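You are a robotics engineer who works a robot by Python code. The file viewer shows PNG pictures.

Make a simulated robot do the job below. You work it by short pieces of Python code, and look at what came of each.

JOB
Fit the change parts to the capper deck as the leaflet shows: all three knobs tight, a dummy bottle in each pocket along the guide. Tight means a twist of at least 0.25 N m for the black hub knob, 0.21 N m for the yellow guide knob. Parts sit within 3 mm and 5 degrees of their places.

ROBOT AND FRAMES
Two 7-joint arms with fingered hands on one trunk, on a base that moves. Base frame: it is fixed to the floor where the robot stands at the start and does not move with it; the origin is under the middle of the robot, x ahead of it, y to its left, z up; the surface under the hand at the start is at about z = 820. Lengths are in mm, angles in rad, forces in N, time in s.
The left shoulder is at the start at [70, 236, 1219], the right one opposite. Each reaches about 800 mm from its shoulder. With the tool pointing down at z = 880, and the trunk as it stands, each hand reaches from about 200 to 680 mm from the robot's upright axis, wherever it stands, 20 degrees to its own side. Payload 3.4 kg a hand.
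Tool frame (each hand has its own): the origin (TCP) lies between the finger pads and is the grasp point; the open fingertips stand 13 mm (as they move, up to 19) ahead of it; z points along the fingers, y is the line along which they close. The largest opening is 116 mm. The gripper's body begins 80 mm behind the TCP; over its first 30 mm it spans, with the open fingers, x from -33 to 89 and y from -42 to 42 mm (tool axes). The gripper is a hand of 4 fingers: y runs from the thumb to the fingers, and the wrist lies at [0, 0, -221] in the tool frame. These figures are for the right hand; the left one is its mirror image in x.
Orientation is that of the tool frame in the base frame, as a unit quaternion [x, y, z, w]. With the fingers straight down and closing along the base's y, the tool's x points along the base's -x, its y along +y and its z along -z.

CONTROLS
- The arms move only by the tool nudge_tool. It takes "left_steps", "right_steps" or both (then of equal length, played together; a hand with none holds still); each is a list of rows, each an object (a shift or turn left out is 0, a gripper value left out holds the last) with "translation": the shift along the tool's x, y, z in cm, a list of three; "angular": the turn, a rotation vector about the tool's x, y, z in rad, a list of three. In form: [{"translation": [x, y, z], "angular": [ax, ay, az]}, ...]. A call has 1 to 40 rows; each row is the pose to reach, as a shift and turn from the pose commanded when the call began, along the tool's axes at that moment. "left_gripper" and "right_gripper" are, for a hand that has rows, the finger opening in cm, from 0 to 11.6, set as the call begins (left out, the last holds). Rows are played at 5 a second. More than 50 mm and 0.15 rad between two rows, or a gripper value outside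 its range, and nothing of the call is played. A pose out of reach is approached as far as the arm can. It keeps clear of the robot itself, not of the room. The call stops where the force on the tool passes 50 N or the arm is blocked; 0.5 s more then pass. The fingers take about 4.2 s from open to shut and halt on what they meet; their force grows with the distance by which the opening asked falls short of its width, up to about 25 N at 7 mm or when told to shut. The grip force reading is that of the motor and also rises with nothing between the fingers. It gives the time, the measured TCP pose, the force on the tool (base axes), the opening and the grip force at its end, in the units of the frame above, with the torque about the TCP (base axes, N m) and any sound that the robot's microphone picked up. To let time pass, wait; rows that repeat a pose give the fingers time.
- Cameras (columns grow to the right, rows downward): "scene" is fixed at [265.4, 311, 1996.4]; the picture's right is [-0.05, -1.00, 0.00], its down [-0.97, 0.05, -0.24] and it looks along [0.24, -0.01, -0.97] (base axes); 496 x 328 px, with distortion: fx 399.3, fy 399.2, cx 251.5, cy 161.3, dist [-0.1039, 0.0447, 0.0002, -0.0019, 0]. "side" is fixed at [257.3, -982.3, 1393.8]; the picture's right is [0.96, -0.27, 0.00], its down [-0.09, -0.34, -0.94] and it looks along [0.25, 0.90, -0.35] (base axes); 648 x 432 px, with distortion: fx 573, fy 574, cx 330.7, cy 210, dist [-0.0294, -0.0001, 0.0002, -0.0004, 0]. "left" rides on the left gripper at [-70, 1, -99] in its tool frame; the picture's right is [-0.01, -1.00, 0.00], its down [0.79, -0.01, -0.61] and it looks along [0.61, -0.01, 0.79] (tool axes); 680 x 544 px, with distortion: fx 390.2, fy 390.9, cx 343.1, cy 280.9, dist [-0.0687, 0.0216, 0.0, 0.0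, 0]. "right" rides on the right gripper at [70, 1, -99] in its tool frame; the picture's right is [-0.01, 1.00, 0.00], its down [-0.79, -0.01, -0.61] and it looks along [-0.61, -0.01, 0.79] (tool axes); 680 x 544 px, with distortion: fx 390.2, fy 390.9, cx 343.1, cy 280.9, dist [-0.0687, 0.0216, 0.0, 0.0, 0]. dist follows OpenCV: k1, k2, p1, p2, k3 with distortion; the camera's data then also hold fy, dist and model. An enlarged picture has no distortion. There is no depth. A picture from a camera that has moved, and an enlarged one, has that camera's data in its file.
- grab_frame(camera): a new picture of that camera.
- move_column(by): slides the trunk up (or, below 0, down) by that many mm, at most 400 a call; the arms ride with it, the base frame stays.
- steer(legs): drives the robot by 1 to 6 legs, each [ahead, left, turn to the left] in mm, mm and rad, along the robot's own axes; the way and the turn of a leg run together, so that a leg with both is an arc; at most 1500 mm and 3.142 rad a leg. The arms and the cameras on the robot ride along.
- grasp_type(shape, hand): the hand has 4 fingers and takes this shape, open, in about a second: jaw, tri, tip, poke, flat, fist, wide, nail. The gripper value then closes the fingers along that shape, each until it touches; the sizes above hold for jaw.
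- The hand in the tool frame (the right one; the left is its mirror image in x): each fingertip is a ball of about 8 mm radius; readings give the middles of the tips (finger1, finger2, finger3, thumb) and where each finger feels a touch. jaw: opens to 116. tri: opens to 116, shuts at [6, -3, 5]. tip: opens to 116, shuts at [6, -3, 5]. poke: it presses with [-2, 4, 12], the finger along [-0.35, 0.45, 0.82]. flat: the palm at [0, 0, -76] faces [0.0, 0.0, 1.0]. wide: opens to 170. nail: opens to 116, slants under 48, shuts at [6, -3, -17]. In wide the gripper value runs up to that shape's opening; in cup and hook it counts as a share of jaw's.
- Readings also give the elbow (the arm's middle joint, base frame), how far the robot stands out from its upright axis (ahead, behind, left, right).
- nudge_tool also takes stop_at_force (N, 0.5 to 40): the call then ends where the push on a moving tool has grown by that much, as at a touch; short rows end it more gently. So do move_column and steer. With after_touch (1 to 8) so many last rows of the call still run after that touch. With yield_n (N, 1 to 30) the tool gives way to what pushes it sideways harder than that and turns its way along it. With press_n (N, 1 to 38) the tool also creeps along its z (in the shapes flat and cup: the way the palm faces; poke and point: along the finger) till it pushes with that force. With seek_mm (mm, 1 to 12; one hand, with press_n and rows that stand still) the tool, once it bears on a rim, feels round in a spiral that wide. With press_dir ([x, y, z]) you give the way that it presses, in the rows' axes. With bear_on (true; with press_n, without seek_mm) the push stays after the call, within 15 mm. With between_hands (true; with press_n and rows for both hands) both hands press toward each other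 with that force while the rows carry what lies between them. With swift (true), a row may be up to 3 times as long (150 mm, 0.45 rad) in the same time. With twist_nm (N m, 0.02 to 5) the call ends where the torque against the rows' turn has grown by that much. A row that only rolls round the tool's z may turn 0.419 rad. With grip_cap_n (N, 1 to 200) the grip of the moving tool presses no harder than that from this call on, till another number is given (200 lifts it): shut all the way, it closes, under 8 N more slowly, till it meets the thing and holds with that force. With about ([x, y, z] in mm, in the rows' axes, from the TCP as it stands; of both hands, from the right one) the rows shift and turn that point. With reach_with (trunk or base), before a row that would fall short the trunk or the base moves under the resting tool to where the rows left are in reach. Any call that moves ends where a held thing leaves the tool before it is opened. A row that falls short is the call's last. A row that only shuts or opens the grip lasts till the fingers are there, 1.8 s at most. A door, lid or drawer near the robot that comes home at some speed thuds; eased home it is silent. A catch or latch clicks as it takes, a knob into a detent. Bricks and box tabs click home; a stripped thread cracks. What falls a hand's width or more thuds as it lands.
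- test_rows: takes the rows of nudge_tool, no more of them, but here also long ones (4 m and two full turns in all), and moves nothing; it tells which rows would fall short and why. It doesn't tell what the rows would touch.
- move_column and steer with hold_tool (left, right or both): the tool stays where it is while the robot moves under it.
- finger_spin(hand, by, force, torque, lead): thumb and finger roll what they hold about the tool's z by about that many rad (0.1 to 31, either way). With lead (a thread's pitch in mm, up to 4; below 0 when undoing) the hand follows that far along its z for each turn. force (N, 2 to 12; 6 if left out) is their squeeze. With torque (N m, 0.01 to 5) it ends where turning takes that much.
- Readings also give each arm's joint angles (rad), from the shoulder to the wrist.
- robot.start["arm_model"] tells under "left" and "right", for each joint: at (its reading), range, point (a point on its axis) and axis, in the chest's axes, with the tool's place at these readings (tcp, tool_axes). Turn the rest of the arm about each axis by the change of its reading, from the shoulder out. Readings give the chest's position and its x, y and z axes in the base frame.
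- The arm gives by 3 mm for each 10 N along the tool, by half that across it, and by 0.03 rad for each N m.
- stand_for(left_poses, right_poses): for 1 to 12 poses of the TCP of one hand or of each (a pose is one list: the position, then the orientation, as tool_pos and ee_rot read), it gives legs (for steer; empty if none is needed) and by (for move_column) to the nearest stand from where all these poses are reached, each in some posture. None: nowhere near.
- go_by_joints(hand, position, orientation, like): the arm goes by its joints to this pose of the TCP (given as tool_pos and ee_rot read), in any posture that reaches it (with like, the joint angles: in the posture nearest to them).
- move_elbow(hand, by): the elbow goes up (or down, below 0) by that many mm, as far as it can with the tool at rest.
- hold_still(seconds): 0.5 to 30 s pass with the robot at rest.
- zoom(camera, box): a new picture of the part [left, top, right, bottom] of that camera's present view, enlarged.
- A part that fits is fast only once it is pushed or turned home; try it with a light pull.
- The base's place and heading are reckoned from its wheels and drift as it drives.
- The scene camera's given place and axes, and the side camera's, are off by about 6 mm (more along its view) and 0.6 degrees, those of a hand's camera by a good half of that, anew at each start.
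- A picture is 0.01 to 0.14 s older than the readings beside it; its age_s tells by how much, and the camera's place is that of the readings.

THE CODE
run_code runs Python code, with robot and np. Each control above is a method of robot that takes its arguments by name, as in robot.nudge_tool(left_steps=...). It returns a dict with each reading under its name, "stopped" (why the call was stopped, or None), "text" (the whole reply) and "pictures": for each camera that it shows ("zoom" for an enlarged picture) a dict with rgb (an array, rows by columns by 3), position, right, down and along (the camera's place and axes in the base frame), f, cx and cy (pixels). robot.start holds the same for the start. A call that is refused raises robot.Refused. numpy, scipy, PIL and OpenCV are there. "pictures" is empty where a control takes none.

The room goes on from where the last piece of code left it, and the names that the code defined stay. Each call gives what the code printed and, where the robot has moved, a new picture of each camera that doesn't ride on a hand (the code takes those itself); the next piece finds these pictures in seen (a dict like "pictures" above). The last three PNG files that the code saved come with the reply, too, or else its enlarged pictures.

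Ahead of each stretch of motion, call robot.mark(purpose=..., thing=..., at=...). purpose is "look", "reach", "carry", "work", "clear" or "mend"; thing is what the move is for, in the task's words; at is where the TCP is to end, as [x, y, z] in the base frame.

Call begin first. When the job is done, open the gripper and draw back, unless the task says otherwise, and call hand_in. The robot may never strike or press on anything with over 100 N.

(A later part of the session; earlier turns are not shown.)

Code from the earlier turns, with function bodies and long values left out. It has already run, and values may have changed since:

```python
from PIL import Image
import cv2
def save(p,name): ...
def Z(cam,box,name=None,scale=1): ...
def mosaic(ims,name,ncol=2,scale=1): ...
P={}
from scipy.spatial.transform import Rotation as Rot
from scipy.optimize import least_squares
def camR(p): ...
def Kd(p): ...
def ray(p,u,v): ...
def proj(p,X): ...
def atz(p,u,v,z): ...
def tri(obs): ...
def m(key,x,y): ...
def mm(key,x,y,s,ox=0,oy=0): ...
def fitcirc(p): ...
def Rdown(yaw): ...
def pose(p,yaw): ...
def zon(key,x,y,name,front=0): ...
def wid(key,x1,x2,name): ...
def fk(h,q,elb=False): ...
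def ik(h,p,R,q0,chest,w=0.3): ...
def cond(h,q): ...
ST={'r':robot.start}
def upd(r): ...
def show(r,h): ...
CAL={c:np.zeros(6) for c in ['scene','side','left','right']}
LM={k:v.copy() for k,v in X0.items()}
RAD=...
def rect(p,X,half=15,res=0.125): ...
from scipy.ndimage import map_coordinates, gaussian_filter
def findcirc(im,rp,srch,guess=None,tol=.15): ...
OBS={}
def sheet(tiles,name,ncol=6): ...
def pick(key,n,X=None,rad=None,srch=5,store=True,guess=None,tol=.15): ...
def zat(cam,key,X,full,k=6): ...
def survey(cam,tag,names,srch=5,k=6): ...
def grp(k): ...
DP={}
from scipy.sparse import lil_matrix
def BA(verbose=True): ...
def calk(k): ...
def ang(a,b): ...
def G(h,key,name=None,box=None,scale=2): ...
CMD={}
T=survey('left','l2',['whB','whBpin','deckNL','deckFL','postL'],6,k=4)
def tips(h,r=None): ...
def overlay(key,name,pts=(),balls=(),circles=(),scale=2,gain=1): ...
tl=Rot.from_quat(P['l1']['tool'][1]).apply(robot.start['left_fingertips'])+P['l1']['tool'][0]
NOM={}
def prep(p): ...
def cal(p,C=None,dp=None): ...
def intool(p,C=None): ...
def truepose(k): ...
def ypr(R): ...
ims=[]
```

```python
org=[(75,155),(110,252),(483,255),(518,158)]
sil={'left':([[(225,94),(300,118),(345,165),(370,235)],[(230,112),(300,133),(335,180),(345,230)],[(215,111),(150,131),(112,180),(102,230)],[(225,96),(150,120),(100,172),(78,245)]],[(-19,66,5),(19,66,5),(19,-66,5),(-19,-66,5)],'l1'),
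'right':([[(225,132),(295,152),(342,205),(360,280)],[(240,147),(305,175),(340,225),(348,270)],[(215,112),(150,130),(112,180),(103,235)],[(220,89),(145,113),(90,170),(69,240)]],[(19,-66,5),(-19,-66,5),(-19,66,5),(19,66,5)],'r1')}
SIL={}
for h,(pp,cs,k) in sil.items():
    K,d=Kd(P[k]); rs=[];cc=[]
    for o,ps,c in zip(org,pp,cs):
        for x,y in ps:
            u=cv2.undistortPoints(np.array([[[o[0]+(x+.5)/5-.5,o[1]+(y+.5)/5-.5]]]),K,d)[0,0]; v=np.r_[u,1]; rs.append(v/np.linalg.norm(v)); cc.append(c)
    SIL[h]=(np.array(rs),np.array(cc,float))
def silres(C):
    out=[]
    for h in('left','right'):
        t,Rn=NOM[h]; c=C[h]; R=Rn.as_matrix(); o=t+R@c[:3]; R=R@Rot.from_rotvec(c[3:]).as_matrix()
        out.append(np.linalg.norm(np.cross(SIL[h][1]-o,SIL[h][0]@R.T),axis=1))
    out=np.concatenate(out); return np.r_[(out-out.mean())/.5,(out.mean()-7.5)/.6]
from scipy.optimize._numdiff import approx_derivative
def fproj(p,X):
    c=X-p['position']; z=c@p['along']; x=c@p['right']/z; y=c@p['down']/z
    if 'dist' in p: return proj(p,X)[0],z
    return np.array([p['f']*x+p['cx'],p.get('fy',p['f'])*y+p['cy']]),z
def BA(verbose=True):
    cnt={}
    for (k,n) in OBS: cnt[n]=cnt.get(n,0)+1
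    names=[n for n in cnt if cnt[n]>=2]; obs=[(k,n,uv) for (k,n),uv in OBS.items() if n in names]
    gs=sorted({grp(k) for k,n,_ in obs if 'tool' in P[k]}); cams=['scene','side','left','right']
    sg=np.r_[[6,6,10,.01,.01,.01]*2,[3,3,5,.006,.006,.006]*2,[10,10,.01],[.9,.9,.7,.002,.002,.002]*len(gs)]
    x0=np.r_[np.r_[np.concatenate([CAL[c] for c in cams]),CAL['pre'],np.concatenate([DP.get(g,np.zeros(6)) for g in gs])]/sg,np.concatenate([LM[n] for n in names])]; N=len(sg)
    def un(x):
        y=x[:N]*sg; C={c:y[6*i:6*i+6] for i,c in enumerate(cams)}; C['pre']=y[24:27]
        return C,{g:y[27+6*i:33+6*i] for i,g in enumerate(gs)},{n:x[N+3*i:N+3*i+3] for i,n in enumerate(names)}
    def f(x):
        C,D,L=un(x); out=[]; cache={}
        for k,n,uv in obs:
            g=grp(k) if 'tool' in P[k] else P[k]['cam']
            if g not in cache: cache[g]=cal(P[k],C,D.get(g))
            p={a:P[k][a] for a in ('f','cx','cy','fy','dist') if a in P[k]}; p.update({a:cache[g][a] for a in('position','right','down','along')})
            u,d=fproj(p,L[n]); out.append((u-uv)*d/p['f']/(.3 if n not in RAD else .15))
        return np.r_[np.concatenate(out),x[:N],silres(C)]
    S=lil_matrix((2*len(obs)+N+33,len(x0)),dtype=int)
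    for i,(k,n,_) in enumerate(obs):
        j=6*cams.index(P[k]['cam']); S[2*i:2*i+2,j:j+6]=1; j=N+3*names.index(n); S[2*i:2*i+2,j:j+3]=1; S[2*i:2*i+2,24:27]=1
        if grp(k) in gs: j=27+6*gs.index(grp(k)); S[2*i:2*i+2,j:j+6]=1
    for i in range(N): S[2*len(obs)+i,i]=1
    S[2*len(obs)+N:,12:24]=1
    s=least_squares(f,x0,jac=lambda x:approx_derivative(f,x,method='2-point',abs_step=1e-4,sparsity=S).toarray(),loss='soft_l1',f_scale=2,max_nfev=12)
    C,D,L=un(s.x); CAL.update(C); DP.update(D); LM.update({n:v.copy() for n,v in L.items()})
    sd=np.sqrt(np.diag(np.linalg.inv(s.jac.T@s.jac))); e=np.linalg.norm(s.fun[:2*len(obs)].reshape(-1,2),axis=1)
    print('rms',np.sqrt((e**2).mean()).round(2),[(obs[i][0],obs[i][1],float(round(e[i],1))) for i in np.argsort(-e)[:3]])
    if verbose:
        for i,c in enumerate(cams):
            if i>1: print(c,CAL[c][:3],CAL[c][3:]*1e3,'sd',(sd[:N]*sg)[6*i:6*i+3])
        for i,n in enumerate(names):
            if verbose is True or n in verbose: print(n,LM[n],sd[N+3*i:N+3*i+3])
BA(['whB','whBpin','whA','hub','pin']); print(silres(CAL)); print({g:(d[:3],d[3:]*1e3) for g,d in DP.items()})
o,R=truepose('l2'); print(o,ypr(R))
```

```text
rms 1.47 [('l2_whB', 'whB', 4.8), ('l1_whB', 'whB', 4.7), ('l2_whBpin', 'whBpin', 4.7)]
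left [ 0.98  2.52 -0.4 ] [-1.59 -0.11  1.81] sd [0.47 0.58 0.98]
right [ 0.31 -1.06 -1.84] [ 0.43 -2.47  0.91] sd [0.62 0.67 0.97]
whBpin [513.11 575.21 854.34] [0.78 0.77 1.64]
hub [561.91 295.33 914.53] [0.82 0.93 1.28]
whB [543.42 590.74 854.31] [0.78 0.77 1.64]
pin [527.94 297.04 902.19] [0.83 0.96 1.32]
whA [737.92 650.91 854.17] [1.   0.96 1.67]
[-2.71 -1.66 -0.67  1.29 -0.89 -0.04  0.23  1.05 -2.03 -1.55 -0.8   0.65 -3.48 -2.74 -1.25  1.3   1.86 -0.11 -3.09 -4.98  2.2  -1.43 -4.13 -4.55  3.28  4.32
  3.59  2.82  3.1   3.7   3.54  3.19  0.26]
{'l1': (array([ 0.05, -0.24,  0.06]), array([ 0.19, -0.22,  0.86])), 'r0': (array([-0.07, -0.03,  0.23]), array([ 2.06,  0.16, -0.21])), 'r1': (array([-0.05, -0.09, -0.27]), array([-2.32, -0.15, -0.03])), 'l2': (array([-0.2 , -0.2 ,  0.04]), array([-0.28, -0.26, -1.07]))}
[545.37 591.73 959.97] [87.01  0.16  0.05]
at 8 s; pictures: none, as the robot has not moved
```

```python
import types,time
_ls=least_squares
def GN(f,x0,jac=None,loss=None,f_scale=2,max_nfev=12,**kw):
    if jac is None: return _ls(f,x0,**({'loss':loss,'f_scale':f_scale} if loss else {}),**kw)
    x=x0.copy()
    for it in range(8):
        r=f(x); J=jac(x); d=np.zeros_like(x)
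        for j in range(6):
            w=(1+((r+J@d)/f_scale)**2)**-.25 if (it or j) else np.ones_like(r); A=J*w[:,None]; d=-np.linalg.solve(A.T@A,A.T@(r*w))
        x=x+d
        if np.abs(d).max()<.03: break
    return types.SimpleNamespace(x=x,fun=f(x),jac=A)
least_squares=GN
t0=time.time(); BA(['whB','whBpin','whA','hub','pin']); print(time.time()-t0); print(silres(CAL)); print({g:(d[:3],d[3:]*1e3) for g,d in DP.items()})
o,R=truepose('l2'); print(o,ypr(R))
```

```text
rms 0.64 [('r0b', 'b3', 2.5), ('D1_b3', 'b3', 1.7), ('D1_postR', 'postR', 1.4)]
left [ 1.2   1.31 -1.58] [-3.37 -2.57 -0.81] sd [0.41 0.48 0.68]
right [ 2.14  0.15 -1.  ] [ 1.12 -0.51  2.62] sd [0.38 0.48 0.69]
whBpin [513.91 577.76 855.74] [0.73 0.67 1.33]
hub [562.86 298.16 915.31] [0.76 0.79 1.07]
whB [544.16 593.26 855.69] [0.73 0.67 1.33]
pin [528.89 299.95 903.  ] [0.78 0.82 1.11]
whA [738.48 653.57 855.35] [0.92 0.85 1.38]
0.10188031196594238
[-0.25 -0.41 -0.67  0.01  1.01  0.72 -0.09 -0.06  0.56  0.18 -0.39 -0.03 -0.44 -0.58 -0.52  0.46 -0.4   0.   -0.36  0.04  0.08 -0.49 -0.29  0.59  0.88  0.75
 -0.13 -0.09  0.27 -0.21 -0.42  0.28  0.01]
{'l1': (array([-0.2 ,  0.12,  0.02]), array([ 0.56, -0.18,  0.17])), 'r0': (array([-0.23, -0.05,  0.16]), array([ 1.18, -0.05, -0.14])), 'r1': (array([-0.18, -0.21, -0.27]), array([-2.05,  0.38,  0.74])), 'l2': (array([0.37, 0.1 , 0.14]), array([-0.13, -0.57, -0.69]))}
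[545.94 592.03 960.07] [87.04  0.15  0.04]
at 8 s; pictures: none, as the robot has not moved
```

```python
CMD['left']=(np.array([545.7,592.1,960.]),Rdown(np.radians(87.07)))
o,R=truepose('r1'); print(o,ypr(R)); CMD['right']=((o+np.array([588.6,232.1,1175.1]))/2,Rdown(-0.0088))
def W(p,yaw): return (np.array(p,float),yaw if isinstance(yaw,Rot) else Rdown(np.radians(yaw)))
def dense(h,wps,blend=40):
    p0,R0=CMD[h]; V=[np.r_[p0,0,0,0]]; Rp=R0
    for p,R in wps: V.append(np.r_[p,V[-1][3:]+(R*Rp.inv()).as_rotvec()]); Rp=R
    rv=(wps[-1][1]*R0.inv()).as_rotvec()
    if np.linalg.norm(rv-V[-1][3:])<.5: V[-1][3:]=rv
    V=np.array(V); out=[V[0]]
    for i in range(1,len(V)-1):
        la=np.linalg.norm(V[i,:3]-V[i-1,:3])+1e-6; lb=np.linalg.norm(V[i+1,:3]-V[i,:3])+1e-6
        a=V[i]+(V[i-1]-V[i])*min(.5,blend/la); b=V[i]+(V[i+1]-V[i])*min(.5,blend/lb)
        out+=[(1-t)**2*a+2*t*(1-t)*V[i]+t*t*b for t in np.linspace(0,1,12)]
    out.append(V[-1]); return np.array(out)
def timing(D,v,w,n=None):
    d=np.maximum(np.linalg.norm(np.diff(D[:,:3],axis=0),axis=1)/v,np.linalg.norm(np.diff(D[:,3:],axis=0),axis=1)/w)+1e-9; s=np.r_[0,np.cumsum(d)]
    prof=lambda n:np.array([min(1,(i+1)/3,(n-i)/3.5) for i in range(n)])
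    if n is None:
        n=1
        while prof(n).sum()<s[-1]: n+=1
        return n
    u=np.cumsum(prof(n)); u=u/u[-1]*s[-1]; return np.array([np.interp(u,s,D[:,k]) for k in range(6)]).T
def torows(h,Q):
    p0,R0=CMD[h]; return [{'translation':[float(x) for x in R0.inv().apply(q[:3]-p0)/10],'angular':[float(x) for x in R0.inv().apply(q[3:])]} for q in Q]
def extra(r):
    std=('time','trunk travel','robot x','stands out','chest','left_','right_')
    for l in r['text'].split('\n'):
        if not l.startswith(std) or any(s in l for s in('touch','feel','mean','sound')): print('  ',l)
def move(left=None,right=None,v=45,w=.14,blend=40,hold=0,test=False,**kw):
    Ds={h:dense(h,x,blend) for h,x in(('left',left),('right',right)) if x}; n=max(timing(D,v,w) for D in Ds.values())
    a={}
    for h,D in Ds.items():
        rows=torows(h,timing(D,v,w,n)); a[h+'_steps']=rows+[rows[-1]]*hold
    if test: print(n,robot.test_rows(**a)['text']); return
    r=upd(robot.nudge_tool(**a,**kw))
    for h,x in(('left',left),('right',right)):
        if x:
            CMD[h]=x[-1]
            if r['stopped'] or 'press_n' in kw or 'yield_n' in kw:
                p=np.array(r[h+'_tool_pos']); q=x[-1][0].copy(); q[2]=p[2]
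                if np.linalg.norm(p[:2]-q[:2])>3: q=p
                CMD[h]=(q,x[-1][1])
            show(r,h)
    extra(r); return r
B=LM['whB']
r=move(left=[W([B[0],B[1],885],102.1),W([B[0],B[1],846.5],102.1)],right=[W([526,-124,985],0)],blend=15)
G('left','l3','a.png',scale=1.5); G('side','t2','b.png',box=[226,140,334,212]);
```

```text
[ 589.53  233.31 1174.79] [-0.52  0.18 -0.07]
t 12.3 left pos [544.  593.3 846.5] ypr [102.18   0.05   0.25] F [0.4, 0.5, 0.1] T [0.01, 0.0, -0.03] open 168.5 gf 0.0 stopped None
t 12.3 right pos [ 525.7 -123.7  986.1] ypr [-0.    0.11 -0.11] F [1.1, -0.4, 0.5] T [0.0, -0.01, -0.02] open 115.9 gf 0.1 stopped None
   left joints allow a turn about the tool's z of: [4.014, -2.618]
   right joints allow a turn about the tool's z of: [4.189, -1.745]
at 12 s; pictures: scene, side, a.png, b.png
```

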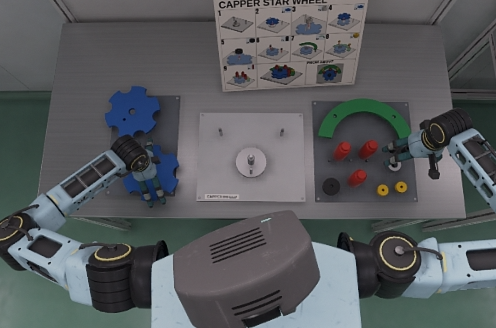

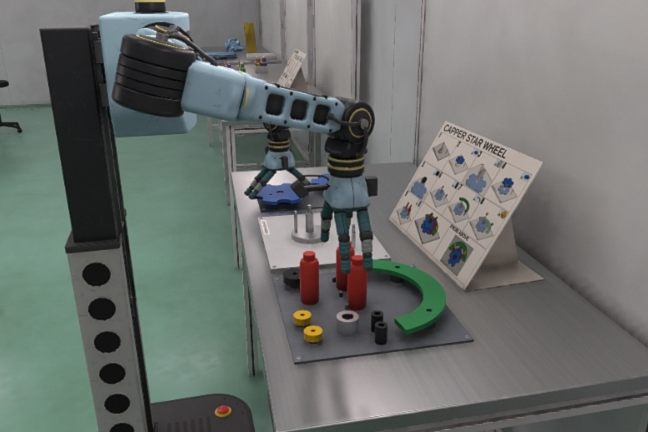

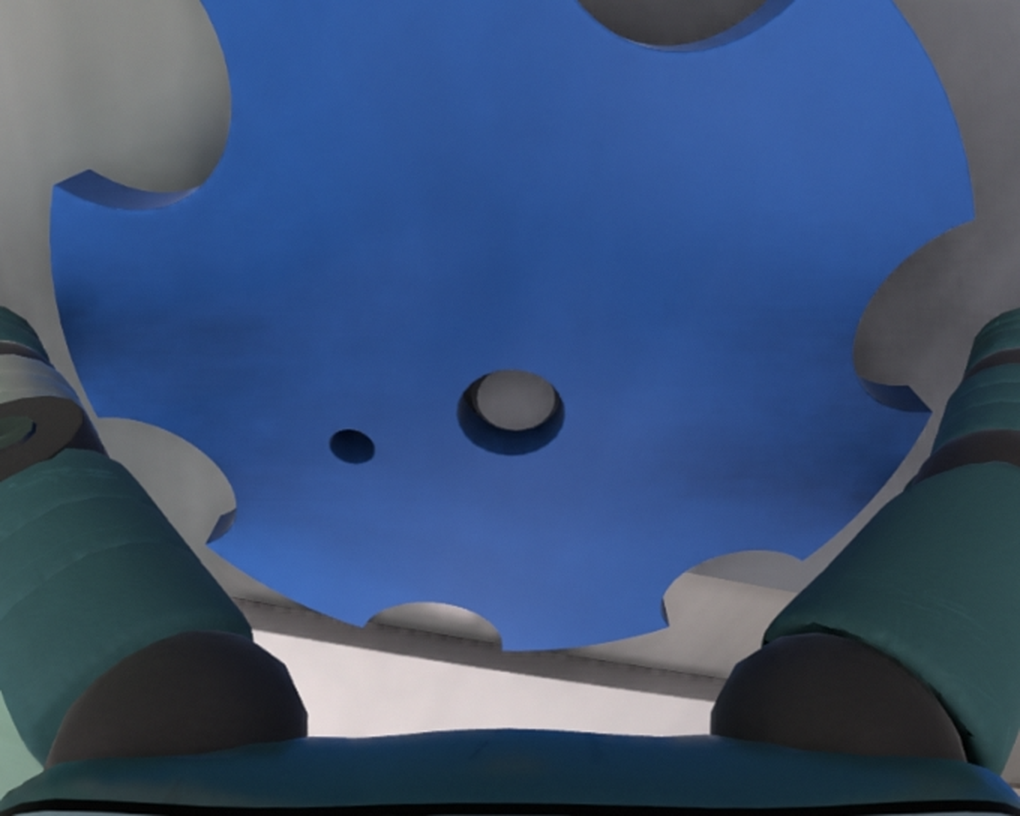

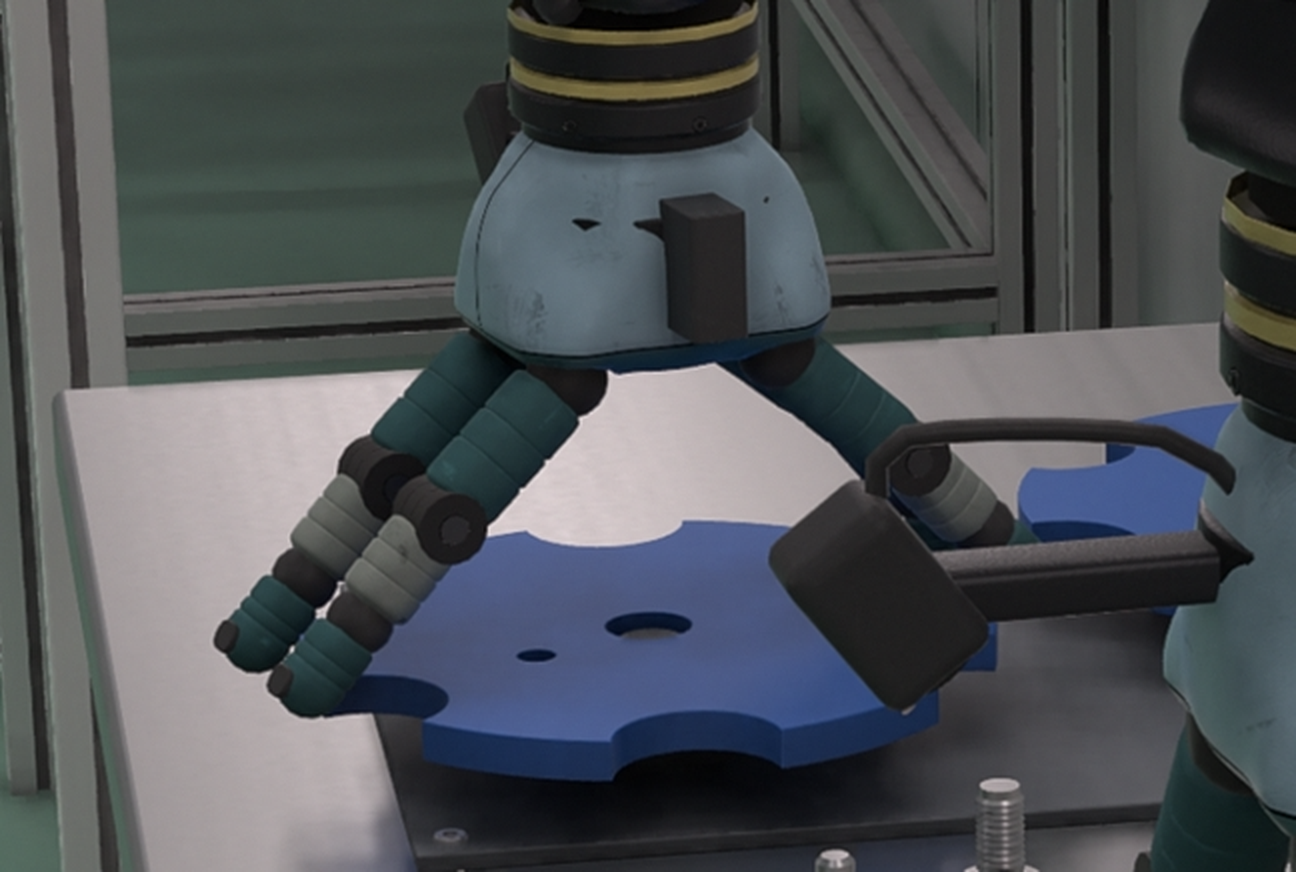

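```python
T=[pick('l3',n,srch=3)[0] for n in ['whB','whBpin']]
BA(['whB','hub']); o,R=truepose('l3'); print(o,ypr(R))
ZR={'translation':[0,0,0],'angular':[0,0,0]}
def grip(h,val,n=1,**kw):
    r=upd(robot.nudge_tool(**{h+'_steps':[ZR]*n,h+'_gripper':val},**kw)); show(r,h); print(r[h+'_fingertips']); extra(r); return r
r=grip('left',11.0,grip_cap_n=16)
G('left','l4','a.png',scale=1.5); G('side','t3','b.png',box=[226,140,334,212],scale=1.5);
```

```text
rms 0.63 [('r0b', 'b3', 2.5), ('D1_b3', 'b3', 1.7), ('s1', 'postR', 1.4)]
left [ 1.22  1.35 -1.59] [-3.11 -2.63 -0.98] sd [0.4  0.47 0.67]
right [ 2.17  0.14 -1.01] [ 1.06 -0.67  2.31] sd [0.38 0.48 0.69]
hub [562.79 297.87 914.79] [0.69 0.73 0.89]
whB [543.98 593.31 854.97] [0.58 0.58 1.05]
[544.27 592.7  846.48] [102.21   0.05   0.33]
t 14.0 left pos [543.7 592.6 847.7] ypr [102.18   0.23   0.11] F [1.6, 0.3, 6.5] T [-0.01, 0.09, 0.04] open 130.8 gf 16.5 stopped None
[[-18.5, 88.8, -9.1], [19.6, 71.1, 1.2], [18.6, -86.7, -7.2], [-18.9, -67.9, 3.6]]
   left_mean force: [0.92, 0.33, 3.12]
   left_touch: [[-17.4, 84.1, -5.6], [16.8, 63.7, -5.4], [17.3, -81.3, -5.3], [-17.9, -60.7, -6.2]]
   right_mean force: [-0.06, -0.11, 0.01]
   left joints allow a turn about the tool's z of: [4.014, -2.618]
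at 14 s; pictures: scene, side, a.png, b.png
```

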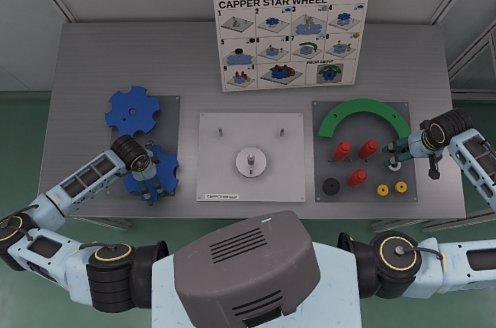

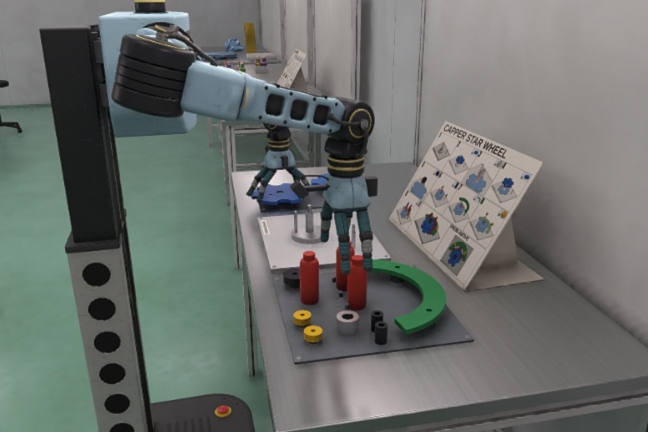

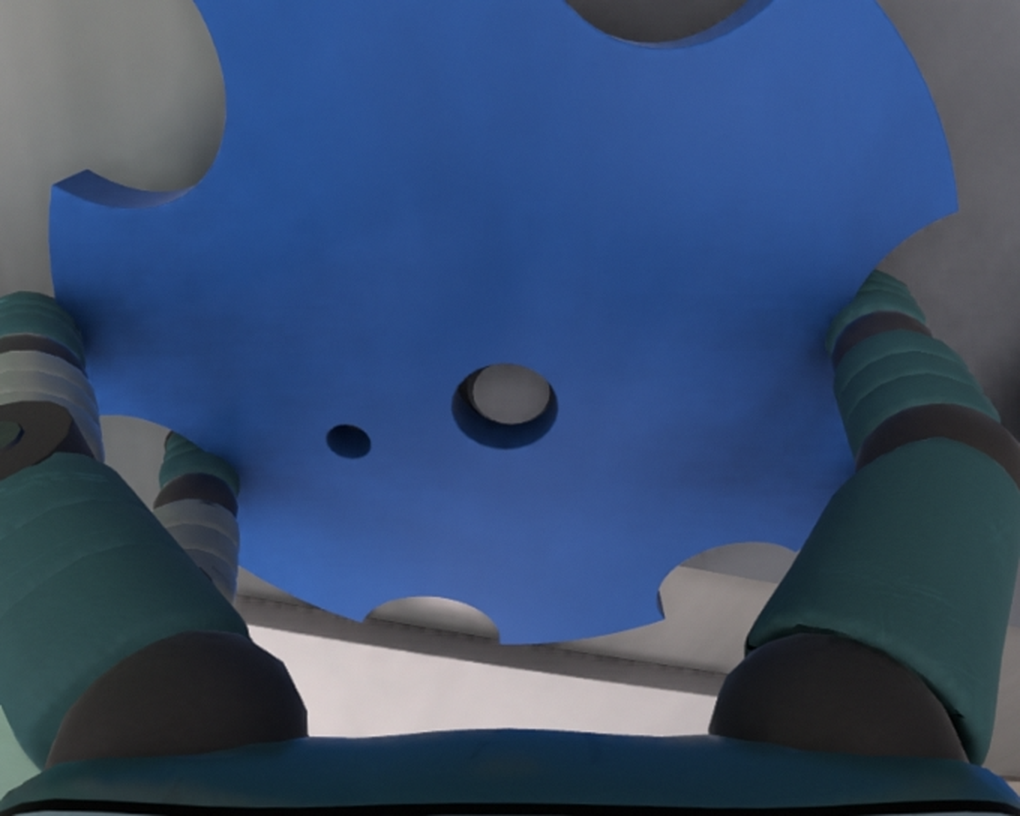

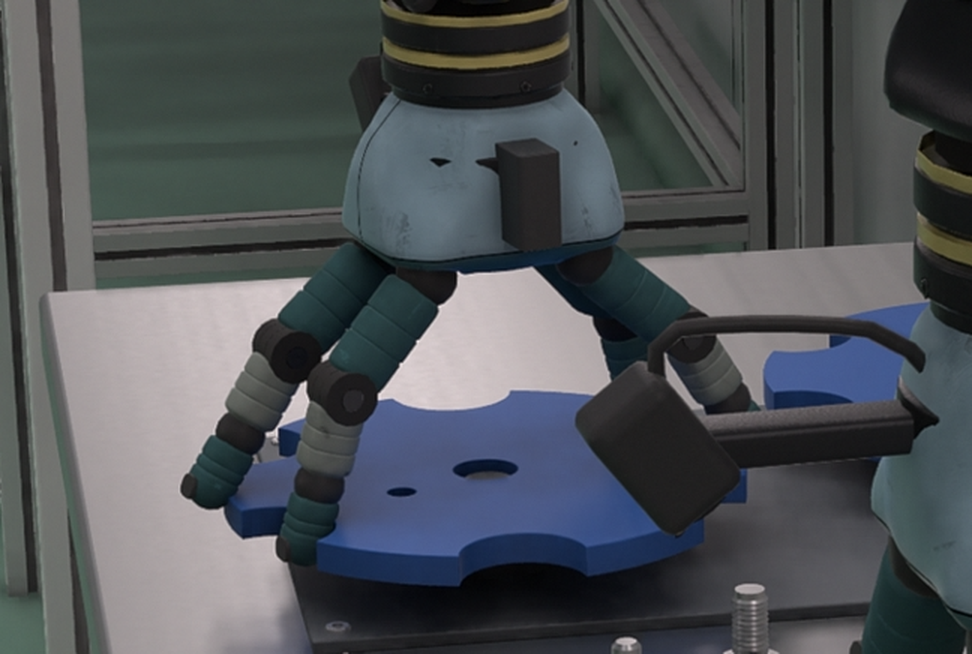

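```python
robot.mark(purpose='carry',thing='lower star wheel',at=[563,298,850])
r=move(left=[W([B[0],B[1],857],102.1)],v=6); print(r['left_fingertips'])
G('left','l5','a.png',scale=1.5); G('side','t3','b.png',box=[226,140,334,212],scale=1.5);
```

```text
t 15.3 left pos [544.2 593.  855.9] ypr [102.18  -0.02   0.16] F [-0.3, 0.5, -1.3] T [0.0, 0.0, 0.01] open 130.5 gf 15.8 stopped None
   left_touch: [[-17.0, 84.2, -5.4], [16.9, 64.5, -6.0], [17.0, -80.6, -6.7], [-17.8, -60.9, -5.3]]
   left joints allow a turn about the tool's z of: [4.014, -2.618]
[[-19.2, 87.0, -9.4], [19.6, 71.1, 1.2], [19.1, -86.6, -7.4], [-18.9, -67.9, 3.6]]
at 15 s; pictures: scene, side, a.png, b.png
```

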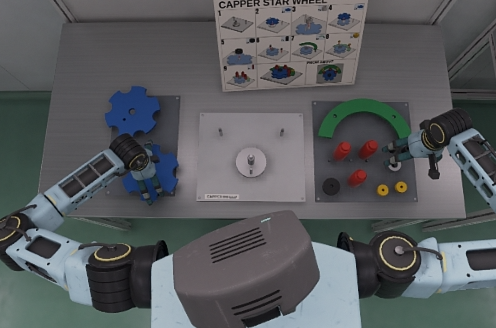

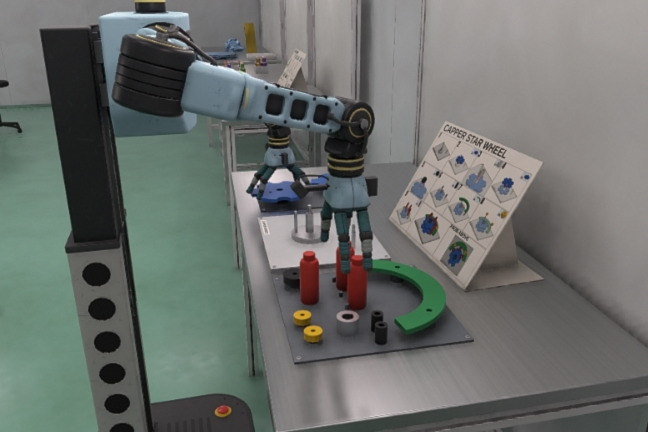

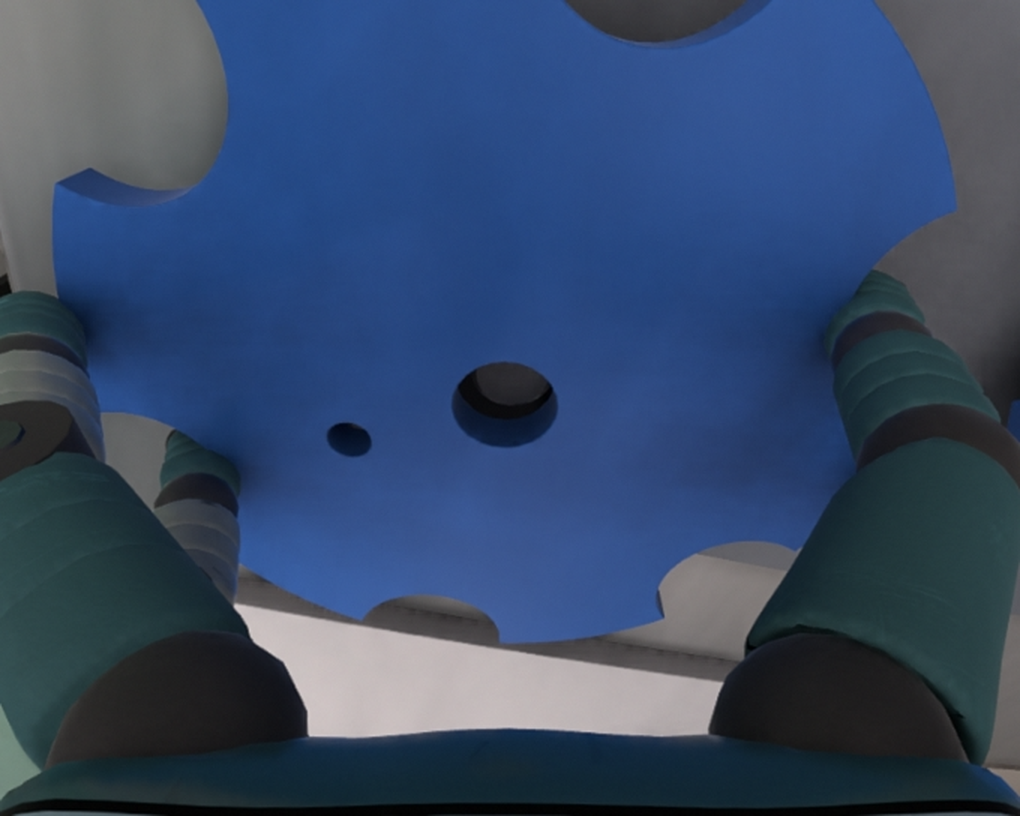

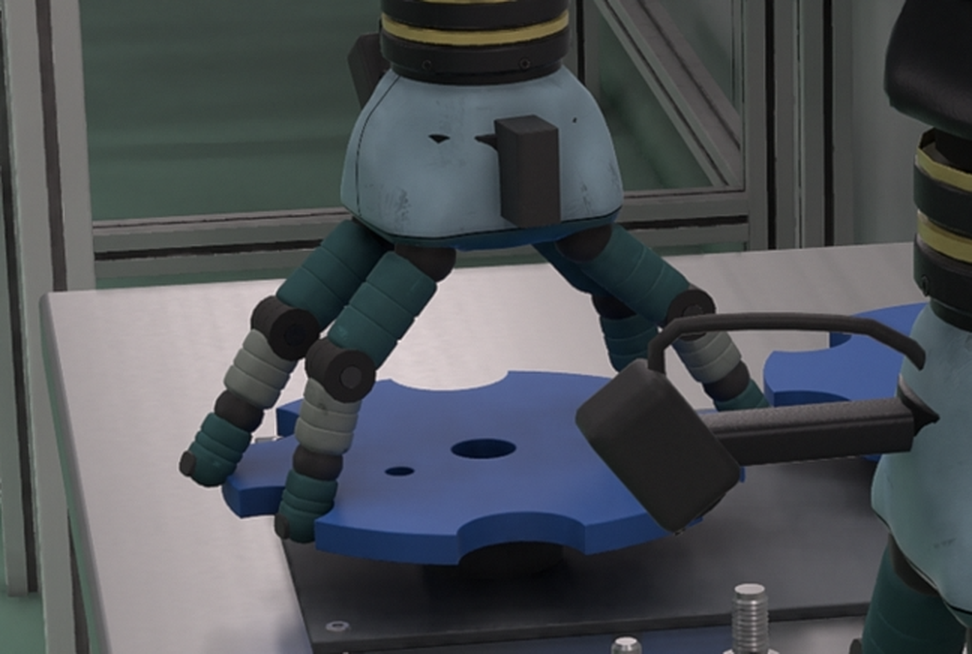

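```python
def circ(c,r,a0=0,a1=360,n=40,z=0):
    t=np.radians(np.linspace(a0,a1,n,endpoint=(a1-a0)<360)); return np.c_[c[0]+r*np.cos(t),c[1]+r*np.sin(t),np.full(n,z)],np.c_[-np.sin(t),np.cos(t),np.zeros(n)]
def cat(L): return np.vstack([a for a,b in L]),np.vstack([b for a,b in L])
L=[circ((0,0),10.5),circ((34,0),4.6,n=24)]
for k in range(6):
    a=60*k; L.append(circ((0,0),85,a+16,a+44,14)); L.append(circ((85*np.cos(np.radians(a)),85*np.sin(np.radians(a))),20.2,a+105,a+255,18))
WHEEL=cat(L)
def edgefit(cams,model,t,R,rng=(8,4,2.5),dof=range(6),name=None,thr=.012,scale=2,prior=None):
    Xm,Tm=model; t=np.array(t,float); dof=list(dof)
    Fs=[gaussian_filter(np.log(p['rgb'].astype(float)+25),(.8,.8,0)) for p in cams]
    for rg in rng:
        M=[]
        for p,f in zip(cams,Fs):
            X=R.apply(Xm)+t; uv=proj(p,X); d=proj(p,X+R.apply(Tm)*.05)-uv; d/=np.linalg.norm(d,axis=1)[:,None]; nn=np.c_[-d[:,1],d[:,0]]
            s=np.arange(-rg,rg+.01,.1); H,W_=f.shape[:2]; ok=(uv[:,0]>rg+2)&(uv[:,0]<W_-rg-3)&(uv[:,1]>rg+2)&(uv[:,1]<H-rg-3)&((X-p['position'])@p['along']>10)
            def samp(off):
                return sum(np.stack([map_coordinates(f[...,k],[uv[:,1:]+e*d[:,1:]+nn[:,1:]*(s+off),uv[:,:1]+e*d[:,:1]+nn[:,:1]*(s+off)],order=1,mode='nearest') for k in range(3)],-1) for e in(-1,0,1))/3
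            g=np.linalg.norm(samp(.7)-samp(-.7),axis=-1)/1.4; i=g.argmax(1); ok&=(g.max(1)>thr)&(i>0)&(i<len(s)-1)
            M.append((ok,uv+nn*s[i][:,None],nn))
        def res(x):
            y=np.zeros(6); y[dof]=x; X=(Rot.from_rotvec(y[3:]/100)*R).apply(Xm)+t+y[:3]
            return np.concatenate([((proj(p,X[ok])-q[ok])*nn[ok]).sum(1) for p,(ok,q,nn) in zip(cams,M) if ok.any()])
        so=_ls(res,np.zeros(len(dof)),loss='cauchy',f_scale=max(.4,rg/6)); y=np.zeros(6); y[dof]=so.x; t=t+y[:3]; R=Rot.from_rotvec(y[3:]/100)*R
    print('edgefit n',len(so.fun),'inl',int((abs(so.fun)<.8).sum()),'med',np.median(abs(so.fun)).round(2))
    if name:
        ims=[]
        for p in cams:
            im=cv2.resize(np.clip(p['rgb']*1.3,0,255).astype(np.uint8),None,fx=scale,fy=scale,interpolation=cv2.INTER_CUBIC)
            for u in proj(p,R.apply(Xm)+t):
                if abs(u).max()<3000: cv2.circle(im,tuple(int(round(v*16)) for v in (u+.5)*scale-.5),16,(255,255,0),-1,cv2.LINE_AA,4)
            ims.append(im)
        H=max(i.shape[0] for i in ims); Image.fromarray(np.hstack([np.pad(i,((0,H-i.shape[0]),(0,0),(0,0))) for i in ims])).save(name)
    return t,R
Rt=Rdown(np.radians(102.1)); Rw0=Rt.inv()*Rot.from_euler('z',207.07,degrees=True)
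for k in ['l3','l5']:
    tw,Rw=edgefit([intool(P[k])],WHEEL,[0,.5,-8.5] if k=='l3' else [0,1.5,-6.5],Rw0,name='a.png',scale=1.5); print(tw,(Rt*Rw).as_euler('ZYX',degrees=True))
print(ang('whB','whBpin'),ang('hub','pin'),ang('postR','postL')+90)
```

```text
edgefit n 223 inl 201 med 0.24
[-0.48  0.27 -8.27] [-153.06    0.38    0.04]
edgefit n 195 inl 168 med 0.18
[-0.52  1.53 -5.78] [-152.72    0.26    0.13]
207.1257619896386 176.99853587617451 176.75438651105213
at 15 s; pictures: a.png
```

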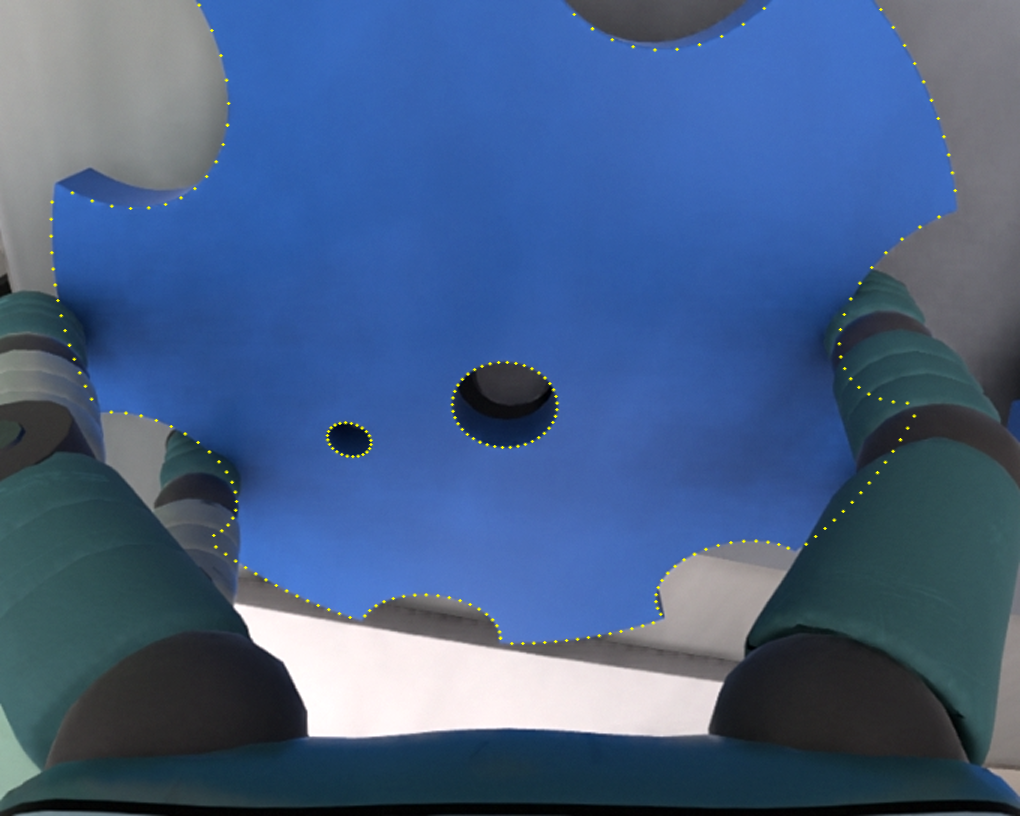

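```python
def wheelpose(ztop,yaw=176.85,c=None):
    c=LM['hub'][:2] if c is None else c
    R=Rot.from_euler('z',yaw,degrees=True)*Rw.inv(); R=Rdown(np.radians(ypr(R)[0])); return (np.r_[c,ztop]-R.apply(tw),R)
e=wheelpose(916); print(e[0],ypr(e[1]))
r=move(left=[W([B[0],B[1],940],102.1),wheelpose(946),e],v=32,blend=20); print(r['left_fingertips'])
G('left','l6'); tw,Rw=edgefit([intool(P['l6'])],WHEEL,tw,Rw,name='a.png',scale=1.5); print(tw,(CMD['left'][1]*Rw).as_euler('ZYX',degrees=True))
G('side','t4',box=[256,170,364,242]); G('scene','t5',box=[200,125,305,195])
t_,R_=edgefit([calk('t4'),calk('t5')],WHEEL,CMD['left'][0]+CMD['left'][1].apply(tw),CMD['left'][1]*Rw,rng=(5,3,2),name='b.png',scale=1.6); print(t_,R_.as_euler('ZYX',degrees=True),LM['hub'])
```

```text
[564.08 296.89 910.22] [71.67  0.    0.  ]
t 16.9 left pos [550.5 520.9 940.8] ypr [94.94 -0.41  0.06] F [0.2, -0.7, 0.5] T [-0.02, 0.0, 0.03] open 109.1 gf 0.0 stopped stopped in row 6 (left hand): the held thing left the tool; the commanded pose is now the measured one
   left joints allow a turn about the tool's z of: [4.189, -2.269]
   stopped in row 6 (left hand): the held thing left the tool; the commanded pose is now the measured one
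[[-18.5, 60.7, 5.7], [18.9, 58.8, 6.1], [19.4, -61.7, 5.0], [-18.2, -62.3, 5.0]]
edgefit n 61 inl 37 med 0.5
[-1.77  2.19 -7.23] [176.44  -0.61   0.8 ]
edgefit n 50 inl 34 med 0.53
[ 664.3  1047.9   773.42] [132.09  13.19  10.88] [562.79 297.87 914.79]
at 17 s; pictures: scene, side, a.png, b.png
```

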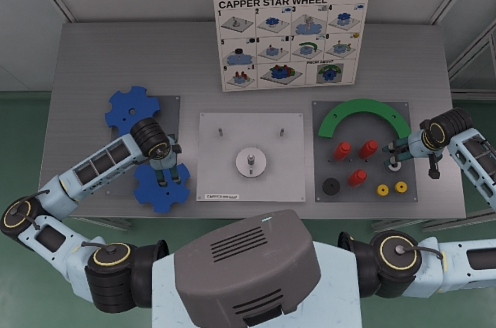

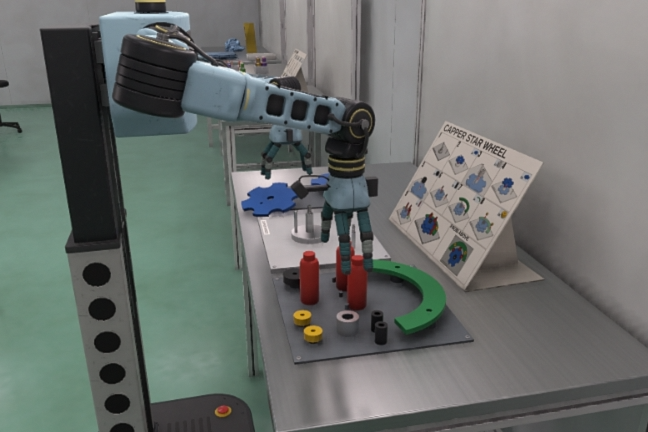

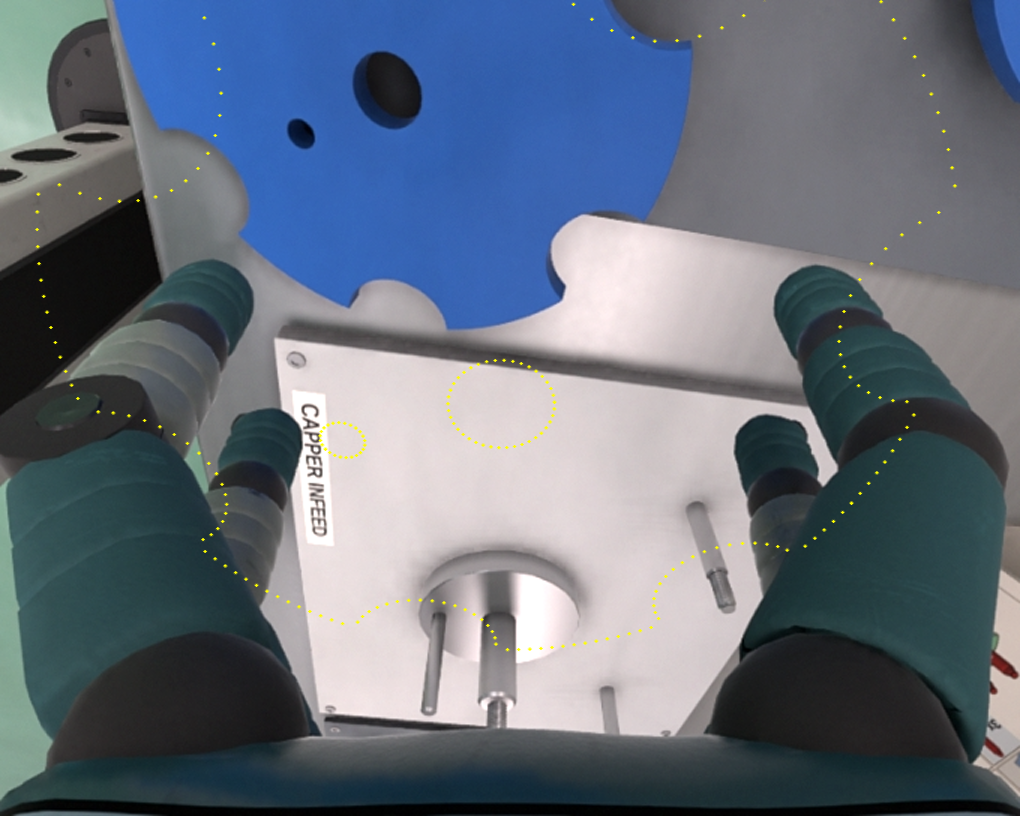

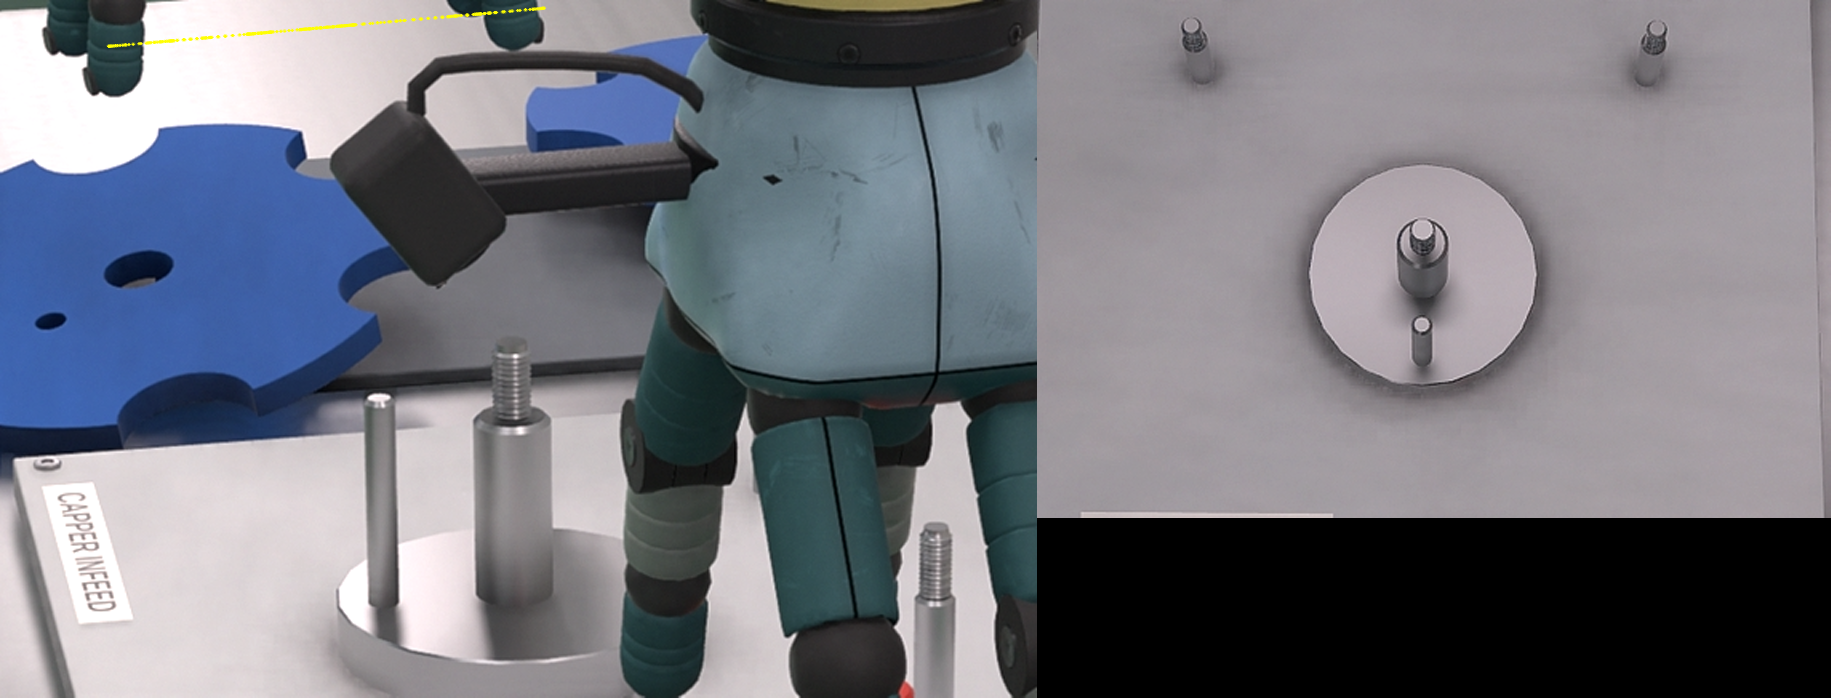

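```python
CMD['left']=(np.array(r['left_tool_pos']),Rot.from_quat(r['left_ee_rot']))
print(r['text'])
G('side','t4','a.png',box=[220,160,328,232],scale=1.5); G('scene','t5','b.png',box=[108,152,213,222],scale=2);
```

```text
time: 16.9
left_tool_pos: [550.5, 520.9, 940.8]
left_ee_rot: [0.737, -0.676, -0.003, -0.002]
left_ft_force: [0.2, -0.7, 0.5]
left_wrist_torque: [-0.02, 0.0, 0.03]
left_opening: 109.1
left_gripper_force: 0.0
left_shape: wide
left_fingertips: [[-18.5, 60.7, 5.7], [18.9, 58.8, 6.1], [19.4, -61.7, 5.0], [-18.2, -62.3, 5.0]]
left_joint angles: [0.663, 1.04, -1.026, 2.185, -2.072, 1.588, 1.11]
left_elbow: [367.9, 767.1, 1169.6]
right_tool_pos: [526.8, -125.1, 986.6]
right_ee_rot: [0.0, 1.0, -0.001, -0.002]
right_ft_force: [0.7, -0.6, 0.4]
right_wrist_torque: [-0.03, -0.02, 0.01]
right_opening: 115.9
right_gripper_force: 0.1
right_shape: jaw
right_fingertips: [[18.9, 66.0, 5.3], [-19.6, 65.7, 5.5], [-19.1, -65.7, 4.5], [19.3, -65.6, 5.3]]
right_joint angles: [1.164, 1.714, -1.457, 2.079, 1.477, -1.293, -1.201]
right_elbow: [242.6, -201.5, 1294.2]
left joints allow a turn about the tool's z of: [4.189, -2.269]
trunk travel left (down, up): [-794.0, 146.0]
robot x, y, heading: [188.4, 309.4, -0.008]
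stands out: [436.0, 263.0, 530.0, 572.0]
chest position: [186.6, 308.0, 1286.9]
chest axes: [[1.0, -0.0087, -0.0021], [0.0087, 1.0, 0.0011], [0.0021, -0.0011, 1.0]]
stopped in row 6 (left hand): the held thing left the tool; the commanded pose is now the measured one
at 17 s; pictures: a.png, b.png
```

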